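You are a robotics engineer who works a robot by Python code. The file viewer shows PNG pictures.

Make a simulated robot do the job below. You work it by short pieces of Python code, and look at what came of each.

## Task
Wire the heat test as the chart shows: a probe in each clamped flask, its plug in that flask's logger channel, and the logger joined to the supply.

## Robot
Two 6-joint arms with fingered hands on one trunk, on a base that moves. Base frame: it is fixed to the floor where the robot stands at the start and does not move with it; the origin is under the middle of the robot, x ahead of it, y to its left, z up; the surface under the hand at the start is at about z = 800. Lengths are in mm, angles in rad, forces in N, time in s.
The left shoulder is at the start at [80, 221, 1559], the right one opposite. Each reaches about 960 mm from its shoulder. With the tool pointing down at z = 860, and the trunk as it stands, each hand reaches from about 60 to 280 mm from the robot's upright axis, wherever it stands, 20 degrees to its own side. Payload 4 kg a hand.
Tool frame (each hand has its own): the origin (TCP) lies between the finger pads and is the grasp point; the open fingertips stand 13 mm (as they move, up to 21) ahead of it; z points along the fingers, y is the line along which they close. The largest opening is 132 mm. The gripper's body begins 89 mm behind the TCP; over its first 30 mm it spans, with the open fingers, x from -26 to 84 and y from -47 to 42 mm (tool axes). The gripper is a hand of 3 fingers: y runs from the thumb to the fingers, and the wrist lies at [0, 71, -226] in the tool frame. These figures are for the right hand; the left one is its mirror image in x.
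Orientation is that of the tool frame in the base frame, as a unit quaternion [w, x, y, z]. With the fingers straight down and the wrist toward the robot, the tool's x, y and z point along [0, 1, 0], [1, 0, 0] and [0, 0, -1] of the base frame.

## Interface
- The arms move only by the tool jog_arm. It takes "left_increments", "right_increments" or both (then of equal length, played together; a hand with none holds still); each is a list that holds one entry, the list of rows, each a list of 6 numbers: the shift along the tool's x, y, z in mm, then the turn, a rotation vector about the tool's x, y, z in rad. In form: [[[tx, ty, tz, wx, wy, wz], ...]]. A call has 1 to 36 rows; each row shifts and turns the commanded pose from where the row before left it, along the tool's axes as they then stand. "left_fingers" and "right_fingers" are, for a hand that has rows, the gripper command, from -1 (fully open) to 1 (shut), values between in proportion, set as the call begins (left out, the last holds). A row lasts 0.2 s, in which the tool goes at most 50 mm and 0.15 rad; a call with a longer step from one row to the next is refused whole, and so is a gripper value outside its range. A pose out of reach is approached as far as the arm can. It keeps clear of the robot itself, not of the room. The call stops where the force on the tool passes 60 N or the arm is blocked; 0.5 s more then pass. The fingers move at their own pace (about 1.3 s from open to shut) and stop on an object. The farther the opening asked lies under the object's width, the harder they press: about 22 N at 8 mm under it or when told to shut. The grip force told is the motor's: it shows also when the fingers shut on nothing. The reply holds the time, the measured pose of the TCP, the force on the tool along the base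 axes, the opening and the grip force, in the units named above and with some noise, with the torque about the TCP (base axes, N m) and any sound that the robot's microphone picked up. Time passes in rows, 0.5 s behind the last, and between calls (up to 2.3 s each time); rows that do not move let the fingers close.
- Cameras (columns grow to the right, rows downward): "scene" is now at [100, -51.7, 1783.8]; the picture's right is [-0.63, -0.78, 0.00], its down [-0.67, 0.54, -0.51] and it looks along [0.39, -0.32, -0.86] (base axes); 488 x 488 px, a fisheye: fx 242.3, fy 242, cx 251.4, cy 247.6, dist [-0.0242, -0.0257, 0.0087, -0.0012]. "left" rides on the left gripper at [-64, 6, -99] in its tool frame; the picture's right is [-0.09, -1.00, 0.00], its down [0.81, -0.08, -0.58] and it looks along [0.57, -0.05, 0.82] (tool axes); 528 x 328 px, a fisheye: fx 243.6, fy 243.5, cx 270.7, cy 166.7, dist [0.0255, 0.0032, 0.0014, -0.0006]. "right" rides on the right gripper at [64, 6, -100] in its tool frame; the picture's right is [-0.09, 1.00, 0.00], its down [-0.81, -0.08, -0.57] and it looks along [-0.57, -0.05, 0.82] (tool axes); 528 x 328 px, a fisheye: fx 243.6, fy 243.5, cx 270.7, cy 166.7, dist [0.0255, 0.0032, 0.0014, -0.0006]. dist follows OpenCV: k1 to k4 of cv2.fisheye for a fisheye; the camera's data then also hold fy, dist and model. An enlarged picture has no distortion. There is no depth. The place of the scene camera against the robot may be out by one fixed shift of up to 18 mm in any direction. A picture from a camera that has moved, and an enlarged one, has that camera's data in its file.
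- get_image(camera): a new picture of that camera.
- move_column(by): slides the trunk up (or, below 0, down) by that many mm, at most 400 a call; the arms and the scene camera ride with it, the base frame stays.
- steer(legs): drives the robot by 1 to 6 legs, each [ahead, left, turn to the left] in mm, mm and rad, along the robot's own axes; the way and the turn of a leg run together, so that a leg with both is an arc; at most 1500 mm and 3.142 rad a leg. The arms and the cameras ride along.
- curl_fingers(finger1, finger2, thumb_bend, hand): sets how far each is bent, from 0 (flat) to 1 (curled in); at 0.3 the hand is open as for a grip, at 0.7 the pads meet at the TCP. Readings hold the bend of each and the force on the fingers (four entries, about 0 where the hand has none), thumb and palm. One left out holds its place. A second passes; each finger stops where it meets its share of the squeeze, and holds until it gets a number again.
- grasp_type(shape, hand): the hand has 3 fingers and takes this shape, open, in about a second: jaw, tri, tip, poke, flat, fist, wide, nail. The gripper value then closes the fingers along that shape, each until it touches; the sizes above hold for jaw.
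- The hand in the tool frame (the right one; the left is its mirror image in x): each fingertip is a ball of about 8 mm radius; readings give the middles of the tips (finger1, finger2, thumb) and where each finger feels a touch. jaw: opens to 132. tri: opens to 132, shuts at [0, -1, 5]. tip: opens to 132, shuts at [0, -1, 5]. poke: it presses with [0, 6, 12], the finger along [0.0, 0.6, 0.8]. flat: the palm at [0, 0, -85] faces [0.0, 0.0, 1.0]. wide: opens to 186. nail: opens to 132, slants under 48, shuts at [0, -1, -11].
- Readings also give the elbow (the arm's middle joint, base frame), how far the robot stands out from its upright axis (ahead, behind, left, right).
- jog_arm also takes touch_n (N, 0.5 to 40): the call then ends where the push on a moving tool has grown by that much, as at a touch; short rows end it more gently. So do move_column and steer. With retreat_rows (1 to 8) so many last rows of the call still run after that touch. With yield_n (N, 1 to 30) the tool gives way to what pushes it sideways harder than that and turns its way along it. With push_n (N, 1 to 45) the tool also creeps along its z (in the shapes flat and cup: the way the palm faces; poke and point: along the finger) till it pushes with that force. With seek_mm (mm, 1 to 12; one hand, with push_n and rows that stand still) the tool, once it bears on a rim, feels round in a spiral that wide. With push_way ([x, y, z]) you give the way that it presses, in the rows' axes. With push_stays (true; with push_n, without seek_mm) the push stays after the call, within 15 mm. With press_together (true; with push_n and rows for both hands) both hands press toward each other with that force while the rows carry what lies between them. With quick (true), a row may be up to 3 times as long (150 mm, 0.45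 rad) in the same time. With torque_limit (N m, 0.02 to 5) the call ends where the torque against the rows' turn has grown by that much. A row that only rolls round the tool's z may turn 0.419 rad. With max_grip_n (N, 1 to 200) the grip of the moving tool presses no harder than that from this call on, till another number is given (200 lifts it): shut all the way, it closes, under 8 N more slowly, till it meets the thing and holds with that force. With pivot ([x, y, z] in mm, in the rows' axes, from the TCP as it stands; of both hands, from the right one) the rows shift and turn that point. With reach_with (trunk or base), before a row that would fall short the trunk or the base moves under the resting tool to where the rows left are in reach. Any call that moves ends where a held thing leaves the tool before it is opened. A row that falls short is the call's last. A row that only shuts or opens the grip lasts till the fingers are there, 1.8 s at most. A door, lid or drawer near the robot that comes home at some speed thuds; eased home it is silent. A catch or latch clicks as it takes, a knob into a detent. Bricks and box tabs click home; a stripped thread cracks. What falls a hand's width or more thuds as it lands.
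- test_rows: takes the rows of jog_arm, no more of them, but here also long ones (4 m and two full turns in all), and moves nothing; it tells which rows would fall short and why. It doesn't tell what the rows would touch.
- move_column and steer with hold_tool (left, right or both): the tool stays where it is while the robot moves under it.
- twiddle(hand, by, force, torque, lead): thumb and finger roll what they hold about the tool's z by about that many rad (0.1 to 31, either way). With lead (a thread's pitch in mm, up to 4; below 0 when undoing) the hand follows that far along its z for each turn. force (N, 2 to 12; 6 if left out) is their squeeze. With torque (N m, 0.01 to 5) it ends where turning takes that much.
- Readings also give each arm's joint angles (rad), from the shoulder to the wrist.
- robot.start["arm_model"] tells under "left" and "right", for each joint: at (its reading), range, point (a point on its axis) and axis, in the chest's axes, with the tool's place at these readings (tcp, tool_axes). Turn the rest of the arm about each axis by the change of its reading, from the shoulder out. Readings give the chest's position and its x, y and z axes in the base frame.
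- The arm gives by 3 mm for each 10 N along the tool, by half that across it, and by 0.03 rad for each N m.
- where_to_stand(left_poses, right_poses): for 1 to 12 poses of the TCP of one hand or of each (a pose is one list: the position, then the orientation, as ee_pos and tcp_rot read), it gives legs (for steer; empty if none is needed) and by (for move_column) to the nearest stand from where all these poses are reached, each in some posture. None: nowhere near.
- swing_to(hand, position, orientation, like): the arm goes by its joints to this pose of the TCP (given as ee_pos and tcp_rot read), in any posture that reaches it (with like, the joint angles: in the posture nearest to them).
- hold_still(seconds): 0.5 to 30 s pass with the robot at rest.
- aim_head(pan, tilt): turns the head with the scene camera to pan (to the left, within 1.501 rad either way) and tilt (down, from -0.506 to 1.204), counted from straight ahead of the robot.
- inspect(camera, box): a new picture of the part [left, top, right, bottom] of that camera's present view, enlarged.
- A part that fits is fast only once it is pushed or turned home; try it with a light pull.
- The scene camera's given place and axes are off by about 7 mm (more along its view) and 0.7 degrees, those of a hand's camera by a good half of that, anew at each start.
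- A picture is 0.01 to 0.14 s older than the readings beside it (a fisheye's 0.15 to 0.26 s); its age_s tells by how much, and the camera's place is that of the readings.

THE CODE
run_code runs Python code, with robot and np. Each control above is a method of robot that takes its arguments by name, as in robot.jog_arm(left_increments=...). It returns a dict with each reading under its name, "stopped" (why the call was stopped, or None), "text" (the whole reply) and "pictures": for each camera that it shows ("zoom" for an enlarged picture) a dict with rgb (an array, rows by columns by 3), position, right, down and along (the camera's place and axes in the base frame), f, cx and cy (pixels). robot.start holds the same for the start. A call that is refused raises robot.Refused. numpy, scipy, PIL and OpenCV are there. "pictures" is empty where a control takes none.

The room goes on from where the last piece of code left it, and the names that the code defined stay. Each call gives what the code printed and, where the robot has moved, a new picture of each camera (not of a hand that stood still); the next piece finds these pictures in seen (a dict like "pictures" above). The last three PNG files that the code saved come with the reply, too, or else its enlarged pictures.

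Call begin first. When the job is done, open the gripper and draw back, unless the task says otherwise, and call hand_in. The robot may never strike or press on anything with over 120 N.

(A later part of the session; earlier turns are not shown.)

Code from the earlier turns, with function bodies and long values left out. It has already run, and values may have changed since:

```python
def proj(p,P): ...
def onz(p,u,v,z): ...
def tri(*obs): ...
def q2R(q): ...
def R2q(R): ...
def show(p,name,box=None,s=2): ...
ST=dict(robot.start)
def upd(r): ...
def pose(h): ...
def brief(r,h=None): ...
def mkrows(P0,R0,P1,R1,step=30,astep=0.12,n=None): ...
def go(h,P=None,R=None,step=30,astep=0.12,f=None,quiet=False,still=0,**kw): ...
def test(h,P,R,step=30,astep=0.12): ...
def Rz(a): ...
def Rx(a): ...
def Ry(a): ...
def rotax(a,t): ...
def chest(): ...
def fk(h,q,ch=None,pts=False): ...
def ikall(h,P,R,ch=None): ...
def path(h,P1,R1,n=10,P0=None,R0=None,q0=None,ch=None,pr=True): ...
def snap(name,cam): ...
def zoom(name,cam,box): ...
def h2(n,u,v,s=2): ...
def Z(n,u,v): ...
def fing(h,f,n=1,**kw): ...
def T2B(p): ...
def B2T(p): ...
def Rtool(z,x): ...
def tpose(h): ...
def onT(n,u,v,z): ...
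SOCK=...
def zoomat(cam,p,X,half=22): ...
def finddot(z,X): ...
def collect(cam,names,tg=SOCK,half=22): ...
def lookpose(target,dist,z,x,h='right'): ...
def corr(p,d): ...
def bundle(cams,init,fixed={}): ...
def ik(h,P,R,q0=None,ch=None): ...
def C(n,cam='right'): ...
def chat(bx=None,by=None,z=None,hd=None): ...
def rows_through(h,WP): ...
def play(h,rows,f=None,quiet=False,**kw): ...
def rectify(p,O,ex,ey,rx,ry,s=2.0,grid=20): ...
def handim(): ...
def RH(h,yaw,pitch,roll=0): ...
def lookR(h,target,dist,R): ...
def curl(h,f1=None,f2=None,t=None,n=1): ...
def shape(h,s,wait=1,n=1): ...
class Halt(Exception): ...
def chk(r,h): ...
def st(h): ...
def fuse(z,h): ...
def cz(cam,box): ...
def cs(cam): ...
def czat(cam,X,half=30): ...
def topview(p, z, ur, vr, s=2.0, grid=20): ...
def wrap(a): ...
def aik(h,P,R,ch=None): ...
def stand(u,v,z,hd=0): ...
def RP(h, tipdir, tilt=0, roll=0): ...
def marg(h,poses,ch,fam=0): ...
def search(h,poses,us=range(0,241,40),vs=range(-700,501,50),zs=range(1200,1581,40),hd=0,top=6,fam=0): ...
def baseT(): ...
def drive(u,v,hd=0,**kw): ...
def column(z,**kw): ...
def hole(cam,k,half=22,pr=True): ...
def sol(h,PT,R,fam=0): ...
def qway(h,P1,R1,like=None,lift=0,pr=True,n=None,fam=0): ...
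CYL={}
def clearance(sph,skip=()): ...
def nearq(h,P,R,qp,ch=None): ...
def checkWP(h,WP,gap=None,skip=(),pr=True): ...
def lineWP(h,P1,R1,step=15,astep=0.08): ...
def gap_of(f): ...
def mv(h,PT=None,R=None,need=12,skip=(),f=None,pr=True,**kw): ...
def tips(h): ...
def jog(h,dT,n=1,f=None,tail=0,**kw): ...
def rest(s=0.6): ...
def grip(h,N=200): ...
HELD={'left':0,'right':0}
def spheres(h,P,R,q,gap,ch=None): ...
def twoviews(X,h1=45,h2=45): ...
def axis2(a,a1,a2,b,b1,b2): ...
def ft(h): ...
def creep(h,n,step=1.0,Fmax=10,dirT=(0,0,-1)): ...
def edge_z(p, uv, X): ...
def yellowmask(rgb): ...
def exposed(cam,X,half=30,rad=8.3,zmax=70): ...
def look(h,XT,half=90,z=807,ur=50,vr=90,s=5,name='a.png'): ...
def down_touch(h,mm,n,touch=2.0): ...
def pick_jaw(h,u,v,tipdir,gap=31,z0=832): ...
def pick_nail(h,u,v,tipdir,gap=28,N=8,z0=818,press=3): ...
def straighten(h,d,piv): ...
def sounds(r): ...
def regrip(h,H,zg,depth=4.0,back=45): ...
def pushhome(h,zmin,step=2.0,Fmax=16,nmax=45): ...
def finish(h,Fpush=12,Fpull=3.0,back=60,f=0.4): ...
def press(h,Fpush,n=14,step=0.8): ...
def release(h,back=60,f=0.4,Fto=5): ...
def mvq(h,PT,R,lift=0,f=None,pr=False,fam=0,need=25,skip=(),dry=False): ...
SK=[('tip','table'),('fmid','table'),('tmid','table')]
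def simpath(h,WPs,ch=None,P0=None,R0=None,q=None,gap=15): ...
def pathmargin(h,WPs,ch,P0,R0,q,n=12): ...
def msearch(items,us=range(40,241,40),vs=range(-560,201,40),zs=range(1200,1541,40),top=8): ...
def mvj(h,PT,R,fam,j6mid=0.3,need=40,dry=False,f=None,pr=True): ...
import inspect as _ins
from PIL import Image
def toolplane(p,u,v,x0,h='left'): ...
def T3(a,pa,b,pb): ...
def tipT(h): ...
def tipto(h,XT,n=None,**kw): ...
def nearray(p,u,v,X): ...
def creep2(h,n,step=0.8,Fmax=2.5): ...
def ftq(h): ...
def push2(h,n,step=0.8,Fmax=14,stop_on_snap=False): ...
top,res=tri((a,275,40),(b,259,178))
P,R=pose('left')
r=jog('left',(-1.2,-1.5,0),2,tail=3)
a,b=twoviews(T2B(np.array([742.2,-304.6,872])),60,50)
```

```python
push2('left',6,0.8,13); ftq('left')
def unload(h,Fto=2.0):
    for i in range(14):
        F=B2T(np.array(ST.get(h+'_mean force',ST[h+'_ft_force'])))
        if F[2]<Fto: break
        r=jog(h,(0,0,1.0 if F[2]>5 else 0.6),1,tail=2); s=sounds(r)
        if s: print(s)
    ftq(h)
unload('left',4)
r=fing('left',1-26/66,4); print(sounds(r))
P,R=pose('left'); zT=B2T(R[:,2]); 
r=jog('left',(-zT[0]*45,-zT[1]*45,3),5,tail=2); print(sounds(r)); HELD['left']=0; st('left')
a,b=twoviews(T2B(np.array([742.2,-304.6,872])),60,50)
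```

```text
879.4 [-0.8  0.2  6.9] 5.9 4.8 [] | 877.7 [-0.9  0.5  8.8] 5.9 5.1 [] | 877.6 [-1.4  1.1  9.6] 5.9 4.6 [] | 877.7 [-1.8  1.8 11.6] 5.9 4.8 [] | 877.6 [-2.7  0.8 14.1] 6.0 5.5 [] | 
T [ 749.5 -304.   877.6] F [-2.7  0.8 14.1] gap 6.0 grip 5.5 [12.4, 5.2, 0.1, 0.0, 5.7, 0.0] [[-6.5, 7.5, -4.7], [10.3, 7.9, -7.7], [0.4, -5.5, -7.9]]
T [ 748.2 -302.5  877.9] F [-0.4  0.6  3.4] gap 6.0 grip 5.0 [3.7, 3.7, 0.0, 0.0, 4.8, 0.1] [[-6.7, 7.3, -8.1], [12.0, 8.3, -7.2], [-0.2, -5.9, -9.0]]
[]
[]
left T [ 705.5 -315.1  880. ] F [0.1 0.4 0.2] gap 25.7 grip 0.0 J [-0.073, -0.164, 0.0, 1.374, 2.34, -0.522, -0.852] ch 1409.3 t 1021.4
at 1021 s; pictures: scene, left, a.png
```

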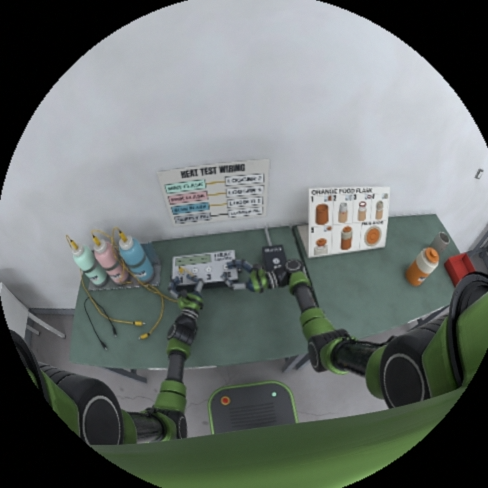

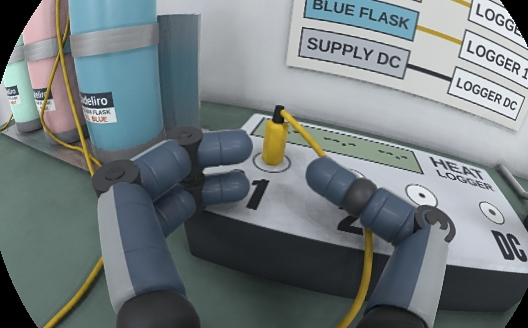

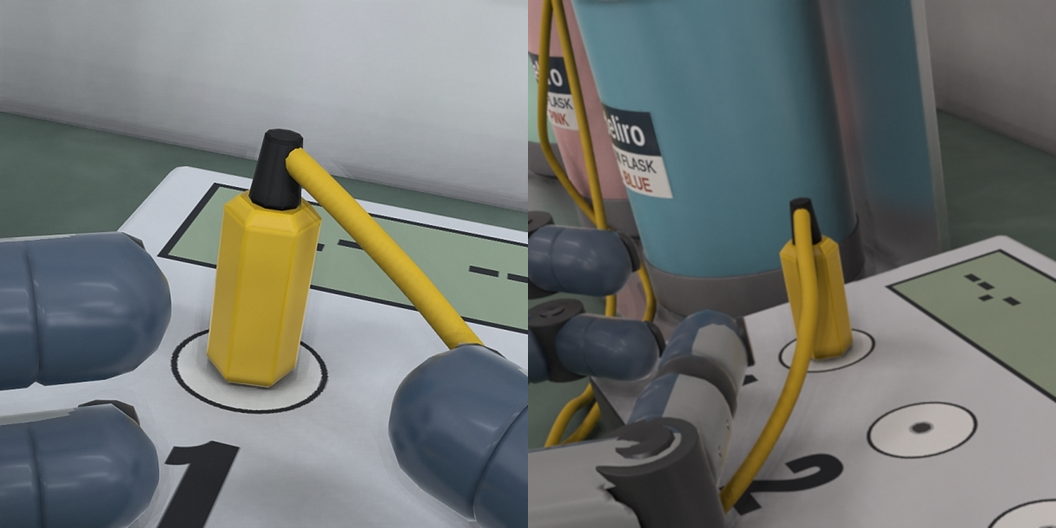

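```python
CYL['plug1']=(742,-305,8,896)
jog('left',(-20,-5,12),3)
jog('left',(-20,0,70),6,tail=1); st('left')
mv('right',(680,-560,1020),RH('right',55,15),need=12)
rest(0.5)
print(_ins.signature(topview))
p=cs('scene'); 
pz=cz('scene',[60,215,260,375]); Image.fromarray(pz['rgb']).save('a.png')
```

```text
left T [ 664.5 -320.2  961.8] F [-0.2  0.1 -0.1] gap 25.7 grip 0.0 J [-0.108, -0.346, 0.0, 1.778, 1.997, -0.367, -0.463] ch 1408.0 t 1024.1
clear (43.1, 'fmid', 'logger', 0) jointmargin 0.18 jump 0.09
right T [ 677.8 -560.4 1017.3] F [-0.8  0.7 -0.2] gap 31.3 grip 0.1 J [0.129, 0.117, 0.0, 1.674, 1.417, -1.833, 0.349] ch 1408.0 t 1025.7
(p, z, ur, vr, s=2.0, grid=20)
at 1026 s; pictures: scene, right, left, a.png
```

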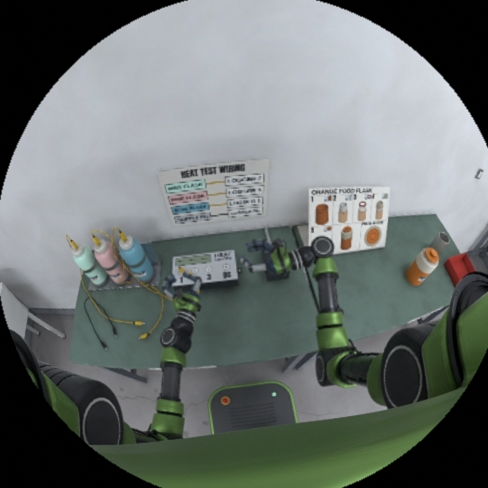

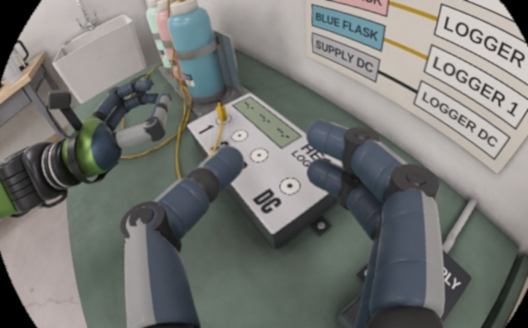

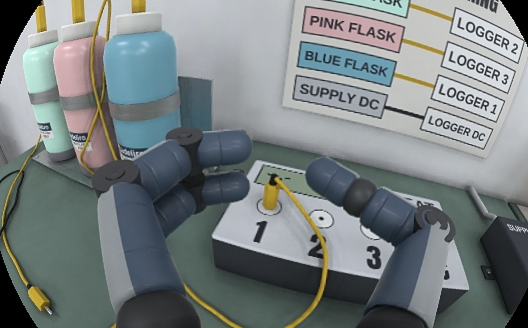

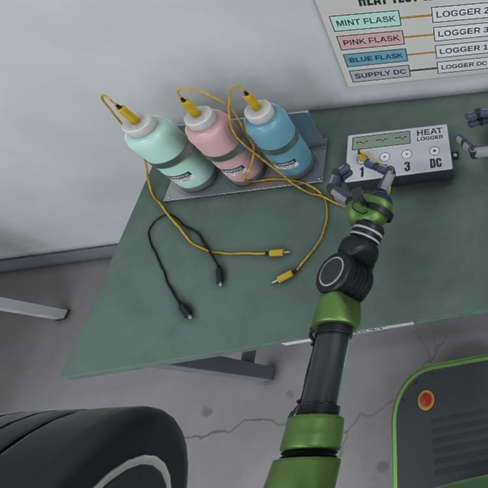

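```python
jog('right',(10,40,-10),4)
mv('right',(670,-540,960),RH('right',65,20),need=12)
rest(0.5)
a,b=twoviews(T2B(np.array([690,-335,850])),200,200)
```

```text
clear (86.5, 'tip', 'logger', 3) jointmargin 0.06 jump 0.07
right T [ 669.9 -539.3  959.1] F [-0.3 -0.2 -0.3] gap 31.3 grip 0.0 J [0.08, 0.197, 0.0, 1.452, 1.316, -1.943, 0.204] ch 1408.0 t 1028.5
Traceback (most recent call last):
  File "code170", line 4, in <module>
    a,b=twoviews(T2B(np.array([690,-335,850])),200,200)
        ~~~~~~~~^^^^^^^^^^^^^^^^^^^^^^^^^^^^^^^^^^^^^^^
  File "code71", line 8, in twoviews
    a=czat('left',X,h1);b=czat('right',X,h2);PIC['L']=a;PIC['R']=b
  File "code50", line 16, in czat
    return cz(cam,[c[0]-half,c[1]-half,c[0]+half,c[1]+half])
  File "code50", line 10, in cz
    z=robot.inspect(camera=cam,box=[int(b) for b in box])['pictures']['zoom'];return corr(fuse(z,cam),DELTA[cam]) if cam in CTS else z
      ~~~~~~~~~~~~~^^^^^^^^^^^^^^^^^^^^^^^^^^^^^^^^^^^^^^
Refused: -72 is not a number from 0 to 328
at 1029 s; pictures: scene, right
```

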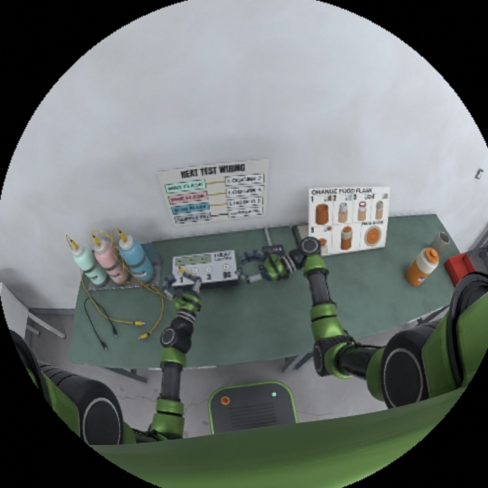

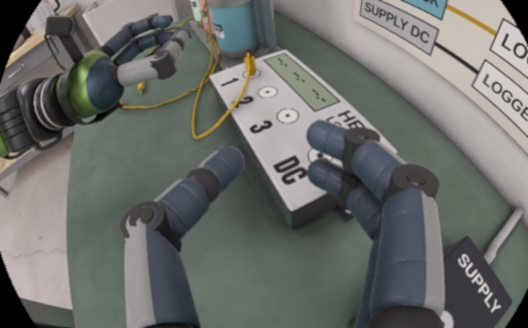

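```python
a=cz('left',[200,160,368,328]); b=cz('right',[160,40,280,160])
Image.fromarray(np.hstack([a['rgb'],b['rgb']])).save('a.png')
```

```text
at 1029 s; pictures: a.png
```

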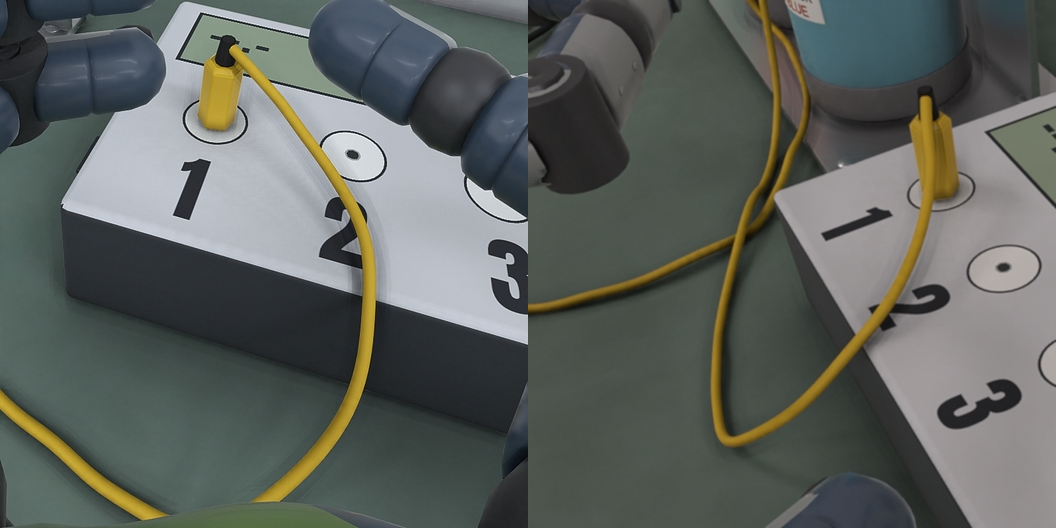

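```python
def match(a,ptsA,b,polyB):
    polyB=np.array(polyB,float); S=[]
    for i in range(len(polyB)-1):
        for t in np.linspace(0,1,30,endpoint=False): S.append(polyB[i]*(1-t)+polyB[i+1]*t)
    out=[]
    for pa in ptsA:
        best=min(((tri((a,*pa),(b,*s)),s) for s in S),key=lambda x:sum(x[0][1]))
        out.append(B2T(best[0][0]).round(0)); print(pa,out[-1],best[0][1],best[1].round())
    return out
_=match(a,[(270,90),(300,125),(345,200),(368,290),(358,385),(300,470)],b,[(397,100),(401,190),(385,250),(350,315),(300,375),(250,420),(205,441)])
for PT,yaw,pit in [((655,-410,845),60,25),((655,-290,845),60,25),((655,-290,845),50,35),((655,-290,845),45,45),((655,-410,845),45,45)]:
    R=RH('right',yaw,pit); s=aik('right',T2B(np.array(PT,float)),R,chat())
    print(PT,yaw,pit,[(np.round(q,2).tolist(),round(m,2)) for q,m in s])
```

```text
(270, 90) [ 733. -324.  884.] [0.16, 0.16] [399. 151.]
(300, 125) [ 727. -337.  877.] [0.07, 0.07] [400. 194.]
(345, 200) [ 707. -357.  868.] [0.19, 0.19] [376. 267.]
(368, 290) [ 684. -368.  857.] [0.07, 0.07] [332. 337.]
(358, 385) [ 662. -370.  845.] [0.17, 0.17] [282. 392.]
(300, 470) [ 643. -359.  828.] [0.0, 0.0] [235. 427.]
(655, -410, 845) 60 25 [([-0.23, 0.21, 0.0, 1.15, 1.25, -1.49, 0.09], np.float64(0.52)), ([-0.23, 0.21, 0.0, 1.15, -1.89, 1.49, -3.05], np.float64(-0.05))]
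(655, -290, 845) 60 25 [([-0.48, 0.35, 0.0, 0.94, 1.31, -1.24, 0.1], np.float64(0.64)), ([-0.48, 0.35, 0.0, 0.94, -1.83, 1.24, -3.04], np.float64(-0.04))]
(655, -290, 845) 50 35 [([-0.55, 0.29, 0.0, 1.14, 1.13, -1.1, 0.5], np.float64(0.84)), ([-0.55, 0.29, 0.0, 1.14, -2.01, 1.1, -2.65], np.float64(0.36))]
(655, -290, 845) 45 45 [([-0.59, 0.31, 0.0, 1.19, 0.96, -1.11, 0.81], np.float64(0.89)), ([-0.59, 0.31, 0.0, 1.19, -2.18, 1.11, -2.33], np.float64(0.67))]
(655, -410, 845) 45 45 [([-0.36, 0.15, 0.0, 1.42, 0.98, -1.34, 0.72], np.float64(0.67)), ([-0.36, 0.15, 0.0, 1.42, -2.16, 1.34, -2.42], np.float64(0.58))]
at 1029 s; pictures: none, as the robot has not moved
```

```python
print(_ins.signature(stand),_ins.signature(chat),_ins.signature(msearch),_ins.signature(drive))
for bv in (-505,-400,-300,-200,-100):
  for bu in (108,):
    ch=stand(bu,bv,1408)
    out=[]
    for PT,R in [((553,-110,798),RP('left',-90)),((553,-110,900),RP('left',-90)),((690,-340,960),RH('left',20,0)),((748,-357,876),RH('left',25,0))]:
        s=aik('left',T2B(np.array(PT,float)),R,ch)
        out.append([(np.round(q[[0,3,4,5,6]],1).tolist(),round(float(m),2)) for q,m in s if m>-0.2])
    print(bu,bv); [print('    ',o) for o in out]
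```

```text
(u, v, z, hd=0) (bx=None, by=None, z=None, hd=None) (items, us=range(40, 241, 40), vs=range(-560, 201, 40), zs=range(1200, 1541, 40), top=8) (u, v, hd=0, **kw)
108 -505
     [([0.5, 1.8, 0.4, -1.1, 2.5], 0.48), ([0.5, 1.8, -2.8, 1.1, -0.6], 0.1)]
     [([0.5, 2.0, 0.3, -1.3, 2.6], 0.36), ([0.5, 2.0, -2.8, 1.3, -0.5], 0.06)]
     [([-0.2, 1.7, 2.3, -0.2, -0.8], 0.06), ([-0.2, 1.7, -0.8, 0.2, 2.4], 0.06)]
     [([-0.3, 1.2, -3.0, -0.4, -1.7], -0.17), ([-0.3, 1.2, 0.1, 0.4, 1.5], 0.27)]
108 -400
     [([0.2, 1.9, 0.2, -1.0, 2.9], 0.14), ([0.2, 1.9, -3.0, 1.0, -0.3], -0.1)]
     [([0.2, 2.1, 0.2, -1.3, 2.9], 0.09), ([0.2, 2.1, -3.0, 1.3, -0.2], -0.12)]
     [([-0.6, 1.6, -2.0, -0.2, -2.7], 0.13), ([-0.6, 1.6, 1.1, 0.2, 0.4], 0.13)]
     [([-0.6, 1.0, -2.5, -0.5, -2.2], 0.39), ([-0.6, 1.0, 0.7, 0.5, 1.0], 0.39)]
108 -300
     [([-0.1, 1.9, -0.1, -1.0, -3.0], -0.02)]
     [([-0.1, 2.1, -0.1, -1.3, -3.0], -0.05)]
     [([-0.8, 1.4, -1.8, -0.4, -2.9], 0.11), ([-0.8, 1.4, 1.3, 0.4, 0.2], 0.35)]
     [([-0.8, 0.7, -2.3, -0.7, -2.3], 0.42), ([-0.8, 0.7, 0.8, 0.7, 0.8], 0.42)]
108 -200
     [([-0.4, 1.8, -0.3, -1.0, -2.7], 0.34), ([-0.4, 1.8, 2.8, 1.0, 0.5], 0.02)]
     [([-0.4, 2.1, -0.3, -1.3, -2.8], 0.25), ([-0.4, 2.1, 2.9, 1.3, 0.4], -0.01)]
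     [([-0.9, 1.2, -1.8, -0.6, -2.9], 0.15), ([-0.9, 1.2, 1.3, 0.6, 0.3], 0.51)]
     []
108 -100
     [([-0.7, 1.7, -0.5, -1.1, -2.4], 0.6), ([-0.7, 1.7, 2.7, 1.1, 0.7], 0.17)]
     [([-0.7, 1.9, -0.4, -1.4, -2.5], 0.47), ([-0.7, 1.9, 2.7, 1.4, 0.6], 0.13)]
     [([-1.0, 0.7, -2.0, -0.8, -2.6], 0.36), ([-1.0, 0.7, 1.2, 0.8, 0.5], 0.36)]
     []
at 1029 s; pictures: none, as the robot has not moved
```

```python
mv('left',(620,-250,1060),RH('left',20,0),need=20)
mvq('left',(545,-100,960),RP('left',-90),fam=0,dry=True,pr=True)
```

```text
clear (100.3, 'wrist', 'table', 0) jointmargin 0.26 jump 0.11
left T [ 620.7 -250.4 1061.1] F [-0.3  1.  -0.6] gap 25.7 grip 0.0 J [0.122, -0.497, 0.0, 2.18, 1.361, -0.49, 0.232] ch 1408.0 t 1030.4
q1 [ 0.56  -0.002  0.     2.14   0.35  -1.527  2.672] margin 0.33
   3 tcp [ 637. -248. 1047.] wrist [ 402. -247. 1072.] z [ 0.95  0.29 -0.14] cam [0.1  0.12 0.99]
   6 tcp [ 647. -240. 1029.] wrist [ 417. -232. 1083.] z [ 0.92  0.26 -0.29] cam [0.23 0.24 0.94]
   9 tcp [ 651. -226. 1008.] wrist [ 432. -215. 1096.] z [ 0.86  0.23 -0.46] cam [0.36 0.36 0.86]
   12 tcp [ 646. -207.  988.] wrist [ 444. -197. 1110.] z [ 0.75  0.22 -0.62] cam [0.47 0.48 0.74]
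   15 tcp [ 633. -184.  970.] wrist [ 454. -178. 1125.] z [ 0.61  0.21 -0.77] cam [0.53 0.62 0.59]
   18 tcp [ 614. -158.  958.] wrist [ 463. -157. 1140.] z [ 0.43  0.19 -0.88] cam [0.5  0.76 0.41]
   21 tcp [ 589. -134.  953.] wrist [ 469. -136. 1157.] z [ 0.25  0.14 -0.96] cam [0.39 0.89 0.24]
   24 tcp [ 562. -112.  955.] wrist [ 473. -114. 1174.] z [ 0.09  0.07 -0.99] cam [0.18 0.98 0.08]
   26 tcp [ 545. -100.  960.] wrist [ 474. -100. 1186.] z [ 0.  0. -1.] cam [-0.  1.  0.]
clear (94.4, 'tkn', 'blue', 20) jointmargin 0.33 jump 0.12
at 1030 s; pictures: scene, left
```

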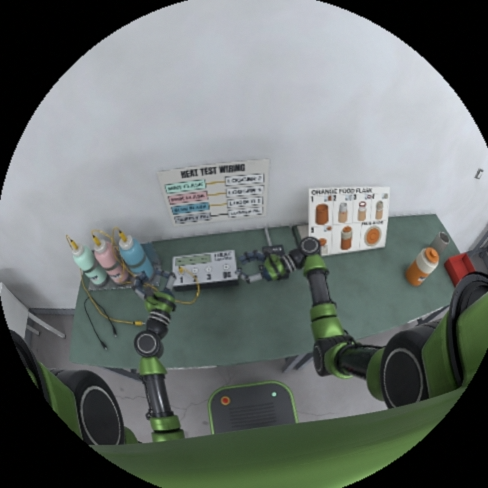

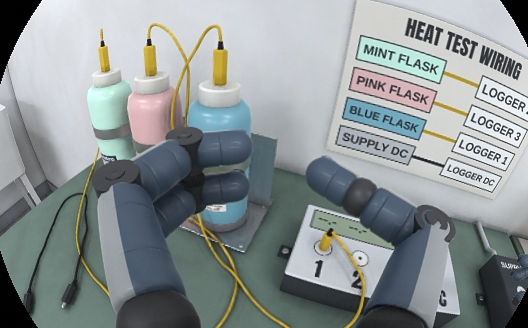

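```python
mvq('left',(545,-100,960),RP('left',-90),fam=0)
fing('right',1-5/66,4)
mv('right',(645,-430,900),RH('right',50,35),need=12)
mv('right',(645,-410,838),RH('right',50,35),need=8)
rest(0.3)
```

```text
clear (94.4, 'tkn', 'blue', 20) jointmargin 0.33 jump 0.12
left T [ 545.5 -100.5  958.8] F [-0.1  0.4 -0.4] gap 25.7 grip 0.2 J [0.574, -0.014, 0.0, 2.155, 0.365, -1.531, 2.667] ch 1408.5 t 1036.1
clear (37.4, 'tip', 'logger', 8) jointmargin 0.12 jump 0.06
right T [ 643.2 -429.5  897.9] F [-0.4  1.2 -0.2] gap 4.7 grip 0.0 J [-0.271, 0.059, 0.0, 1.6, 1.098, -1.457, 0.576] ch 1408.5 t 1039.2
clear (6.2, 'fmid', 'logger', 4) jointmargin 0.57 jump 0.06
Traceback (most recent call last):
  File "code175", line 4, in <module>
    mv('right',(645,-410,838),RH('right',50,35),need=8)
    ~~^^^^^^^^^^^^^^^^^^^^^^^^^^^^^^^^^^^^^^^^^^^^^^^^^
  File "code57", line 52, in mv
    if c<need or j>0.8:raise Halt(f'clearance {c} jump {j}')
                       ^^^^^^^^^^^^^^^^^^^^^^^^^^^^^^^^^^^^^
Halt: clearance 6.2 jump 0.06316155624197295
at 1039 s; pictures: scene, right, left
```

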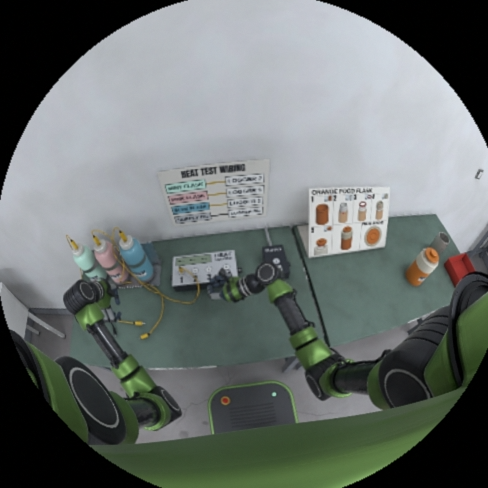

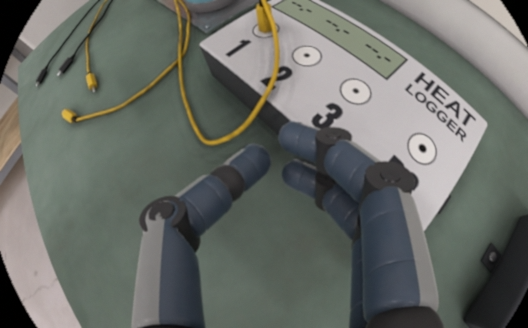

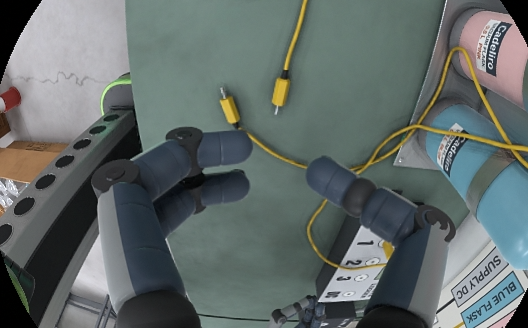

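```python
mv('right',(640,-410,880),RH('right',40,42),need=10)
mv('right',(640,-405,832),RH('right',40,42),need=8,skip=SK)
r=jog('right',(0,110,0),12,touch_n=3,tail=1); print(r['stopped'],sounds(r)); st('right')
```

```text
clear (32.2, 'fmid', 'logger', 2) jointmargin 0.62 jump 0.09
right T [ 639.8 -409.1  880.8] F [-0.5  0.2  0.4] gap 4.7 grip 0.1 J [-0.396, 0.04, 0.0, 1.632, 0.962, -1.257, 0.846] ch 1408.5 t 1040.2
clear (13.4, 'fmid', 'logger', 3) jointmargin 0.77 jump 0.06
right T [ 639.9 -405.4  831.9] F [ 0.2 -0.2 -0.1] gap 4.7 grip 0.1 J [-0.403, 0.061, 0.0, 1.468, 1.007, -1.178, 0.716] ch 1408.5 t 1041.1
None []
right T [ 639.8 -296.7  832.8] F [-0.8 -0.2  0.1] gap 4.7 grip 0.1 J [-0.623, 0.209, 0.0, 1.279, 0.972, -0.974, 0.819] ch 1408.4 t 1046.7
at 1047 s; pictures: scene, right
```

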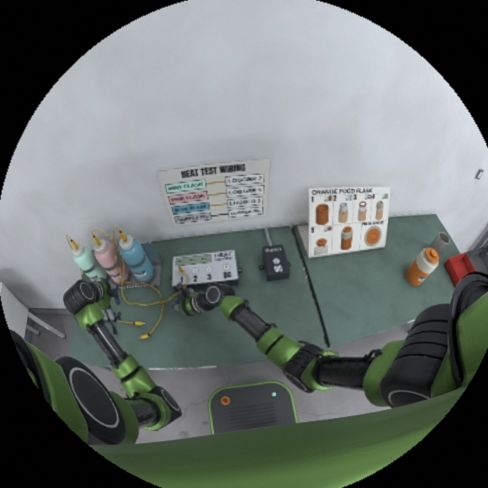

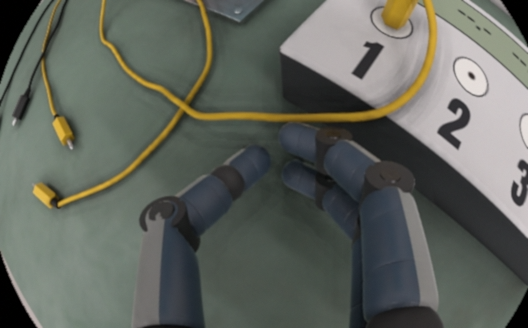

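```python
r=jog('right',(0,25,0),4,touch_n=3,tail=1); print(r['stopped'],sounds(r))
jog('right',(-15,-50,0),5)
jog('right',(0,-40,60),5,tail=1); st('right')
```

```text
None []
right T [ 624.6 -361.2  892.8] F [-0.8  0.3 -0.2] gap 4.7 grip 0.1 J [-0.517, 0.065, 0.0, 1.639, 0.916, -1.185, 0.942] ch 1408.4 t 1051.1
at 1051 s; pictures: scene, right
```

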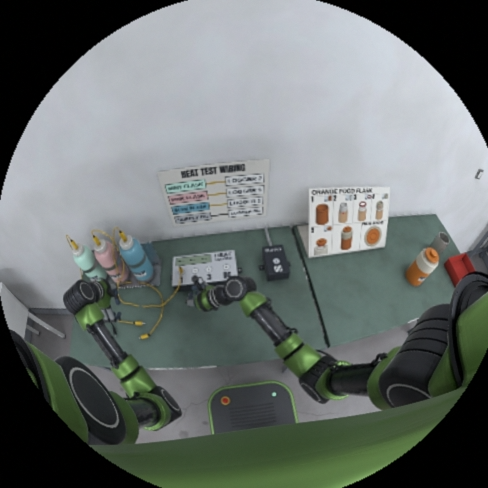

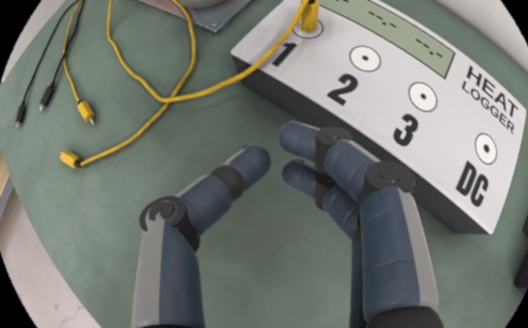

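```python
mv('right',(640,-480,960),RH('right',55,20),need=12)
mv('right',(690,-550,915),RH('right',60,6),need=12,f=1-31/66)
mv('left',(553,-95,900),RP('left',-90),need=12)
rest(0.5)
r=look('left',np.array([553,-110,807]),half=90,z=807,ur=90,vr=90,s=4)
```

```text
clear (53.6, 'fmid', 'logger', 0) jointmargin 0.37 jump 0.08
right T [ 639.7 -479.7  957.4] F [-0.1 -0.5 -0.6] gap 4.7 grip 0.0 J [-0.08, 0.007, 0.0, 1.681, 1.309, -1.625, 0.326] ch 1408.5 t 1052.7
clear (46.5, 'fpr', 'supply', 6) jointmargin 0.17 jump 0.11
right T [ 691.7 -552.4  914.1] F [ 0.9 -1.  -0.1] gap 28.4 grip 0.0 J [0.126, 0.251, 0.0, 1.087, 1.422, -1.843, -0.195] ch 1408.5 t 1054.4
clear (102.0, 'tip', 'table', 3) jointmargin 0.35 jump 0.05
left T [552.9 -93.6 899.4] F [-0.4  1.5  0.7] gap 25.7 grip 0.1 J [0.571, -0.049, 0.0, 2.007, 0.365, -1.36, 2.599] ch 1408.5 t 1055.2
at 1056 s; pictures: scene, right, left, a.png
```

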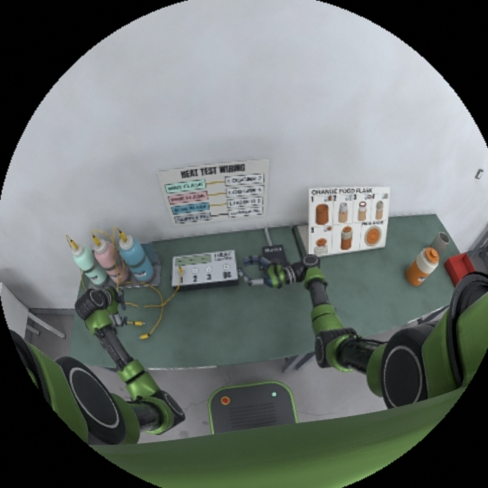

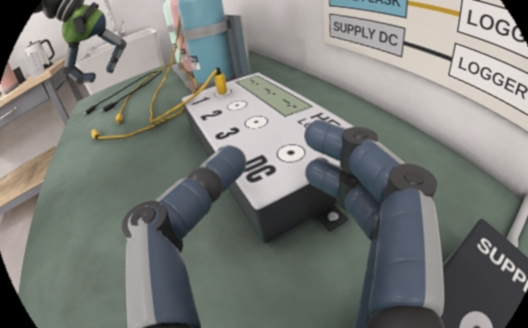

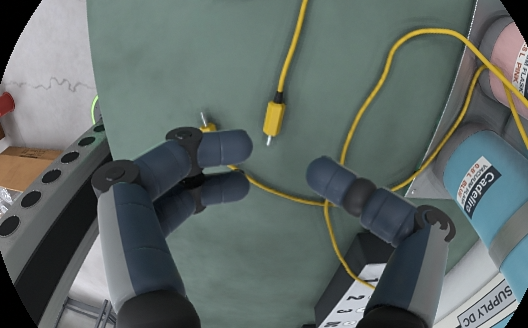

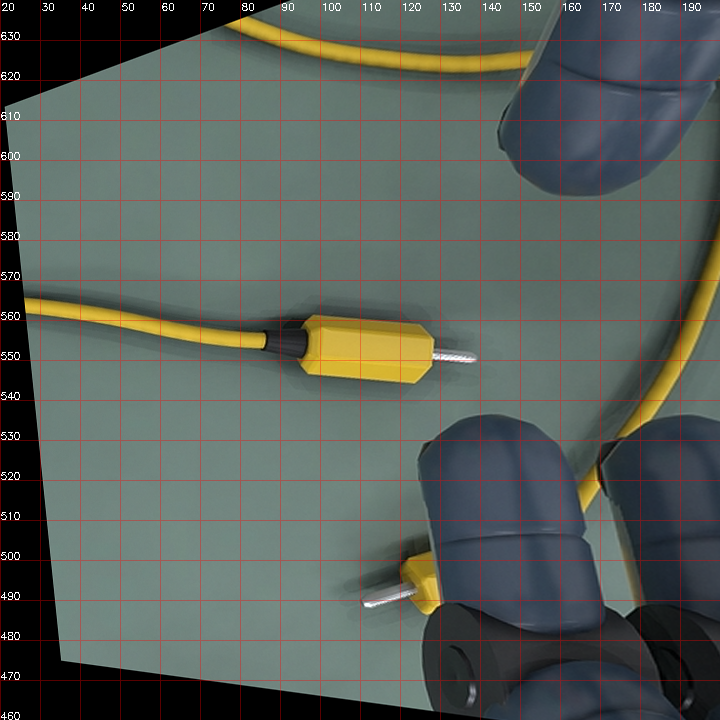

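```python
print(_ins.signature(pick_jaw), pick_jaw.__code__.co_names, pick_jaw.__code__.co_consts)
upd(robot.grasp_type(shape='jaw',hand='left'))
fing('left',1-30/66,5)
mv('left',(552.8,-110.9,840),RP('left',-95),need=3,step=20); rest(0.5)
down_touch('left',30,10)
jog('left',(0,0,1.0),1,tail=1)
upd(robot.jog_arm(left_increments=[[[0.]*6]*8],left_fingers=1.0,max_grip_n=5)); ftq('left')
p=cz('left',[170,80,380,260]); Image.fromarray(p['rgb']).save('a.png')
```

```text
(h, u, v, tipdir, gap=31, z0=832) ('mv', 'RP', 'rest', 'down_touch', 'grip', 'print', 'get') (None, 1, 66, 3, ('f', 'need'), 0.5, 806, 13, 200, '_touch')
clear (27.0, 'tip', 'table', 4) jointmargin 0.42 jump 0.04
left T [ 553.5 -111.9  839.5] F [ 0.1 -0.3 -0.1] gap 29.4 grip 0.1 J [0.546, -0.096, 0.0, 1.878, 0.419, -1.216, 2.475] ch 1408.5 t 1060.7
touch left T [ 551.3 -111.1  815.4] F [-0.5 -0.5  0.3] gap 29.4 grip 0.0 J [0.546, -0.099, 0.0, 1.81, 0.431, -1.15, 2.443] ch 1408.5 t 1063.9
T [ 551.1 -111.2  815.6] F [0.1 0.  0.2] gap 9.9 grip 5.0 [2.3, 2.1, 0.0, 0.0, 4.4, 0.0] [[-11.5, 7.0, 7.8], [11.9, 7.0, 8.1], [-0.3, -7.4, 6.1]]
at 1067 s; pictures: scene, left, a.png
```

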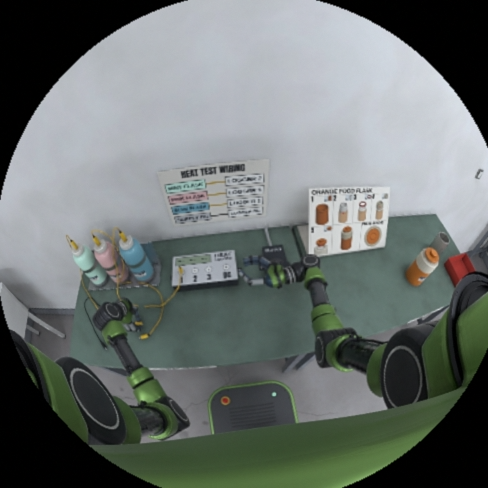

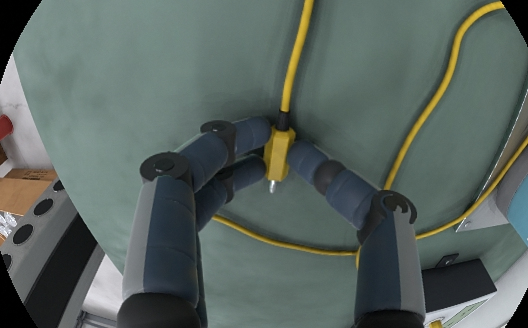

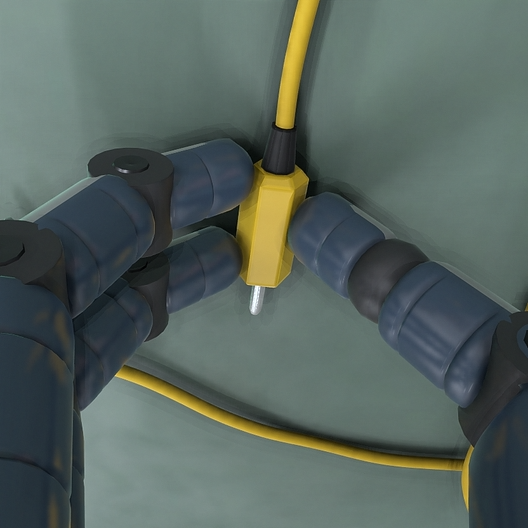

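```python
jog('left',(0,0,1.5),1)
jog('left',(14,32,0),6,tail=1)
jog('left',(0,0,-1.3),1,tail=2); ftq('left')
fing('left',1-30/66,5)
jog('left',(0,0,30),3)
mv('left',(565,-64,900),RP('left',-95),need=3)
upd(robot.grasp_type(shape='nail',hand='left')); fing('left',1-25/66,5); rest(0.5)
r=look('left',np.array([565,-80,807]),half=90,z=807,ur=90,vr=90,s=4)
```

```text
T [565.5 -78.4 815.6] F [-0.1  0.2  0.1] gap 9.9 grip 5.3 [2.2, 2.1, 0.0, 0.0, 4.3, 0.0] [[-10.7, 7.2, 8.6], [12.3, 7.2, 7.9], [-0.5, -6.6, 6.9]]
clear (46.3, 'tip', 'table', 0) jointmargin 0.53 jump 0.04
left T [563.4 -64.2 897.4] F [0.5 0.9 0. ] gap 29.8 grip 0.0 J [0.635, 0.026, 0.0, 1.918, 0.452, -1.4, 2.459] ch 1408.5 t 1073.6
at 1078 s; pictures: scene, left, a.png
```

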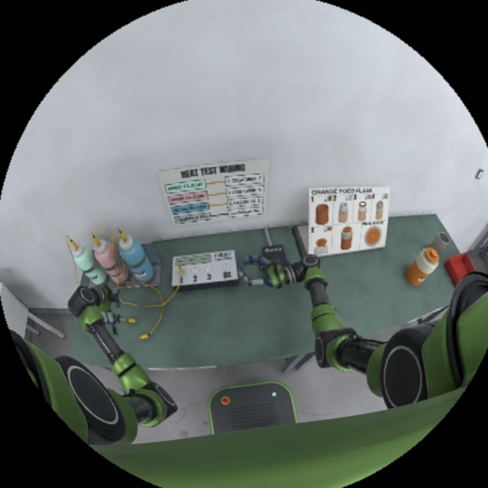

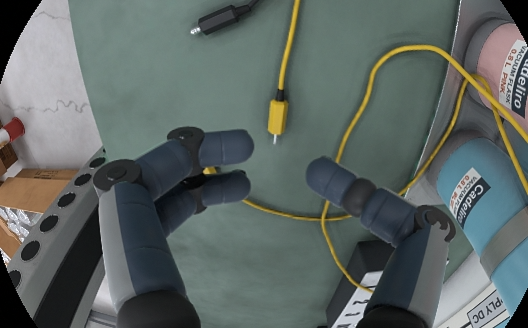

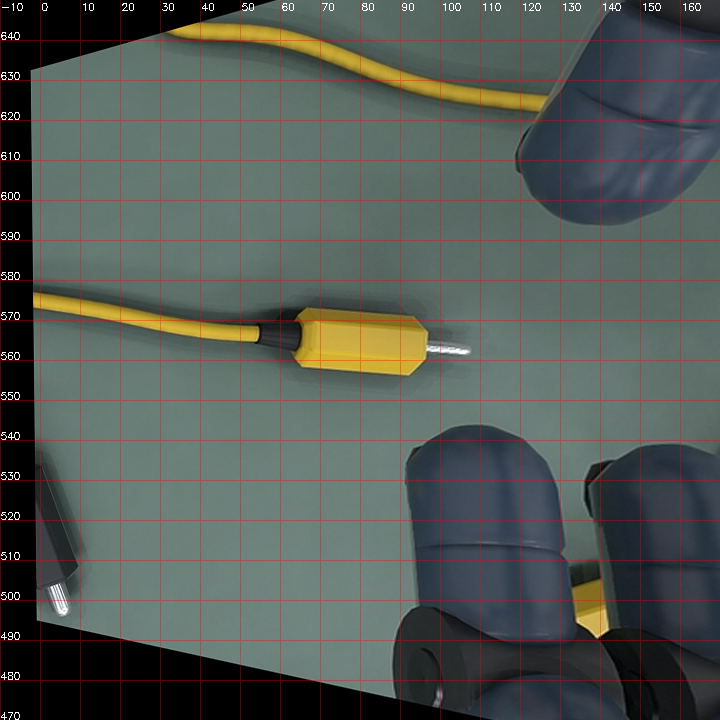

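```python
pick_nail('left',565.0,-79.2,-94.7,gap=25)
HELD['left']=30
jog('left',(0,0,30),4)
jog('left',(0,-10,60),5,tail=1); ftq('left')
p=cz('left',[170,80,380,260]); Image.fromarray(p['rgb']).save('a.png')
```

```text
clear (20.0, 'tip', 'table', 5) jointmargin 0.55 jump 0.04
left T [565.4 -80.1 821.4] F [-0.2 -0.  -0.4] gap 25.0 grip 0.0 J [0.595, -0.019, 0.0, 1.745, 0.452, -1.189, 2.403] ch 1408.5 t 1079.7
touch left T [566.8 -80.  798.4] F [-0.1 -0.6  0.7] gap 25.0 grip 0.2 J [0.595, -0.023, 0.0, 1.682, 0.466, -1.129, 2.372] ch 1408.5 t 1083.4
left T [567. -80. 798.] F [-0.7 -1.7  2.8] gap 25.1 grip 0.0 J [0.597, -0.023, 0.0, 1.681, 0.468, -1.127, 2.37] ch 1409.4 t 1084.3
left T [566.5 -79.4 797.8] F [ 0.5 -0.7  4. ] gap 10.5 grip 5.2 J [0.595, -0.023, 0.0, 1.679, 0.466, -1.126, 2.37] ch 1409.4 t 1086.5
[[-11.8, 13.1, -10.6], [12.1, 12.7, -11.1], [0.1, -13.8, -13.8]] [2.4, 2.0, 0.0, 0.1, 6.7, 0.0] [[-11.2, 6.7, -8.6], [12.4, 6.9, -8.7], [-0.4, -8.8, -7.8]]
gap 10.5 grip 4.9 [[-11.8, 13.1, -10.6], [12.1, 12.7, -11.1], [-0.1, -14.6, -12.6]] [1.8, 1.5, 0.0, 0.0, 3.3, 0.0] F [-0.07, -0.06, 0.15]
[[-10.2, 7.2, -8.2], [12.1, 7.2, -8.9], [-0.3, -8.4, -9.0]]
T [566.6 -84.5 861.4] F [-0.1 -0.1  0.2] gap 0.2 grip 4.2 [0.0, 0.0, 0.0, 0.0, 0.0, 0.0] [[-11.0, 7.0, -8.3], [12.2, 5.7, -7.2], [0.5, -7.8, -9.5]]
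at 1091 s; pictures: scene, left, a.png
```

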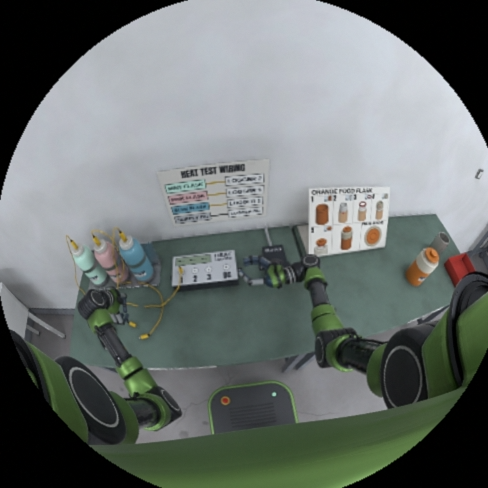

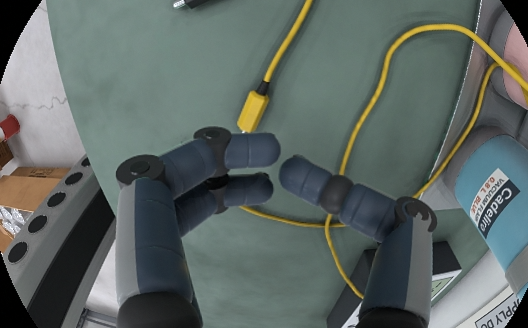

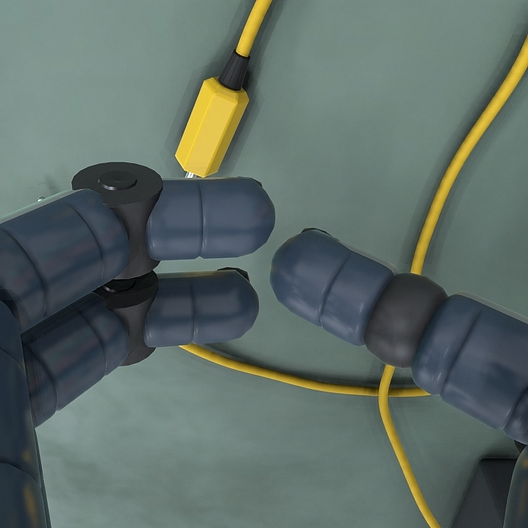

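```python
HELD['left']=0
fing('left',1-25/66,5)
mv('left',(555,-62,900),RP('left',-108),need=3); rest(0.5)
r=look('left',np.array([555,-80,807]),half=90,z=807,ur=90,vr=90,s=4)
```

```text
clear (73.1, 'tip', 'table', 0) jointmargin 0.49 jump 0.06
left T [554.6 -62.9 899.2] F [-0.2 -0.6 -0.1] gap 24.5 grip 0.0 J [0.682, 0.04, 0.0, 1.908, 0.576, -1.524, 2.238] ch 1408.5 t 1093.6
at 1094 s; pictures: scene, left, a.png
```

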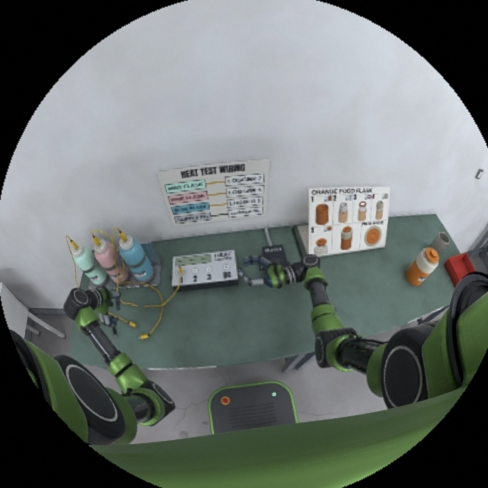

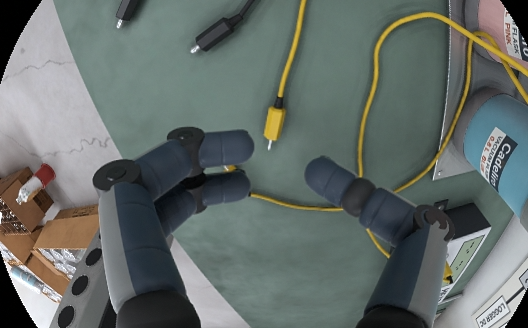

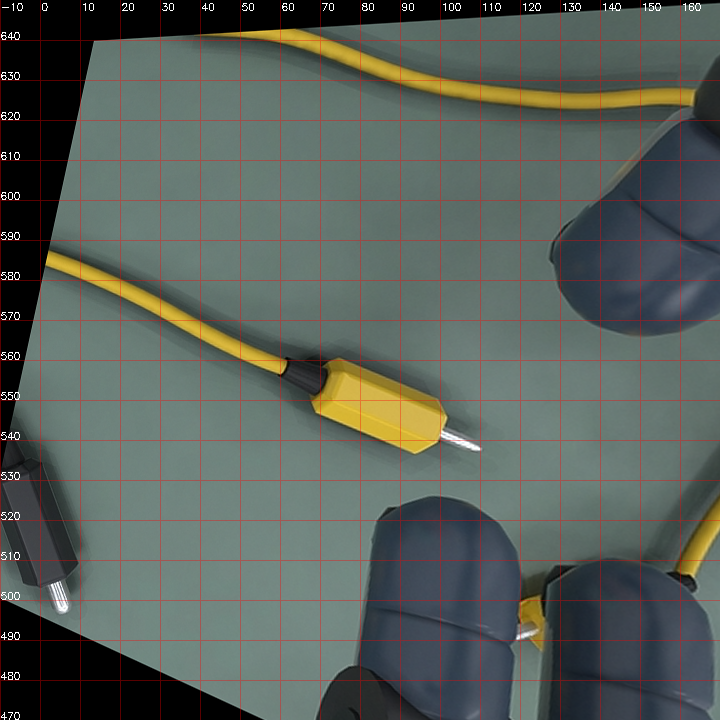

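```python
def pick2(h,u,v,tipdir,gap=25,N=5,roll=1.5,need=3):
    R=RP(h,tipdir,0,roll)
    if R[2,1]<0: R=RP(h,tipdir,0,-roll)
    mv(h,[u,v,815],R,need=need,step=20); rest(0.5)
    Pm=np.mean([B2T(pose(h)[0])]+[ (rest(0.5),B2T(pose(h)[0]))[1] for i in range(2)],axis=0)
    jog(h,(u-Pm[0],v-Pm[1],-8),3,tail=1)
    down_touch(h,15,8)
    upd(robot.jog_arm(**{h+'_increments':[[[0.]*6]*4],'push_n':3})); ftq(h)
    upd(robot.jog_arm(**{h+'_increments':[[[0.]*6]*8],h+'_fingers':1.0,'max_grip_n':N,'push_n':3})); ftq(h); print(ST[h+'_fingertips'])
def watch(h,n=6,dt=2):
    for i in range(n):
        rest(dt); print(round(ST['time_s'],1),ST[h+'_finger_gap'],ST[h+'_gripper_force'],ST[h+'_finger forces'],ST.get(h+'_touch'))
pick2('left',548.7,-84.2,-113)
jog('left',(0,0,4.5),2,tail=2); ftq('left')
watch('left',6,2)
p=cz('left',[200,100,340,240]); Image.fromarray(p['rgb']).save('a.png')
```

```text
clear (16.5, 'tip', 'table', 5) jointmargin 0.52 jump 0.04
left T [550.7 -82.4 815.8] F [-0.1 -0.3 -0.1] gap 24.5 grip 0.0 J [0.642, -0.009, 0.0, 1.721, 0.581, -1.377, 2.073] ch 1408.5 t 1095.6
touch left T [547.6 -84.3 799.8] F [-0.4 -0.2  0.1] gap 24.5 grip 0.1 J [0.641, -0.014, 0.0, 1.682, 0.586, -1.337, 2.051] ch 1408.5 t 1099.8
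T [547.7 -84.8 799.9] F [0.3 0.2 1.8] gap 25.8 grip 0.0 [0.0, 0.1, 0.0, 0.0, 3.5, 0.0] [None, None, [-1.3, -20.8, -1.8]]
T [547.6 -84.8 799.6] F [0.5 0.5 2.6] gap 10.3 grip 4.7 [2.2, 2.1, 0.1, 0.0, 5.2, 0.1] [[-12.1, 7.3, -7.9], [12.1, 6.5, -8.2], [-0.3, -9.2, -8.2]]
[[-11.8, 11.8, -10.7], [11.9, 11.5, -10.1], [-0.1, -13.6, -12.1]]
T [547.9 -83.4 801.8] F [-0.4  0.4  0. ] gap 9.8 grip 4.8 [1.6, 1.5, 0.0, 0.1, 3.2, 0.0] [[-11.2, 6.0, -7.6], [11.6, 5.5, -7.8], [-0.2, -7.9, -7.9]]
1106.3 9.8 5.4 [1.6, 1.5, 0.0, 0.0, 3.2, 0.0] [[-11.1, 6.0, -7.7], [12.1, 5.7, -8.1], [0.0, -9.0, -7.9]]
1108.3 9.8 4.8 [1.5, 1.7, 0.0, 0.0, 3.2, 0.1] [[-10.5, 7.7, -8.9], [12.3, 5.7, -8.6], [0.3, -7.9, -7.6]]
1110.3 9.7 5.0 [1.8, 1.8, 0.0, 0.0, 3.4, 0.0] [[-10.8, 6.3, -8.2], [12.0, 5.9, -8.8], [0.1, -8.3, -8.1]]
1112.3 9.4 4.5 [1.9, 1.9, 0.0, 0.0, 3.6, 0.0] [[-10.2, 6.1, -8.2], [13.2, 6.8, -7.2], [0.2, -7.8, -7.8]]
1114.3 9.4 4.4 [1.9, 1.9, 0.0, 0.0, 3.6, 0.1] [[-10.8, 6.4, -7.3], [11.6, 7.6, -8.0], [0.5, -8.6, -8.2]]
1116.3 9.4 4.9 [2.0, 1.9, 0.0, 0.1, 3.6, 0.0] [[-10.7, 5.6, -8.5], [11.9, 6.8, -7.8], [-0.4, -8.2, -8.1]]
at 1116 s; pictures: scene, left, a.png
```

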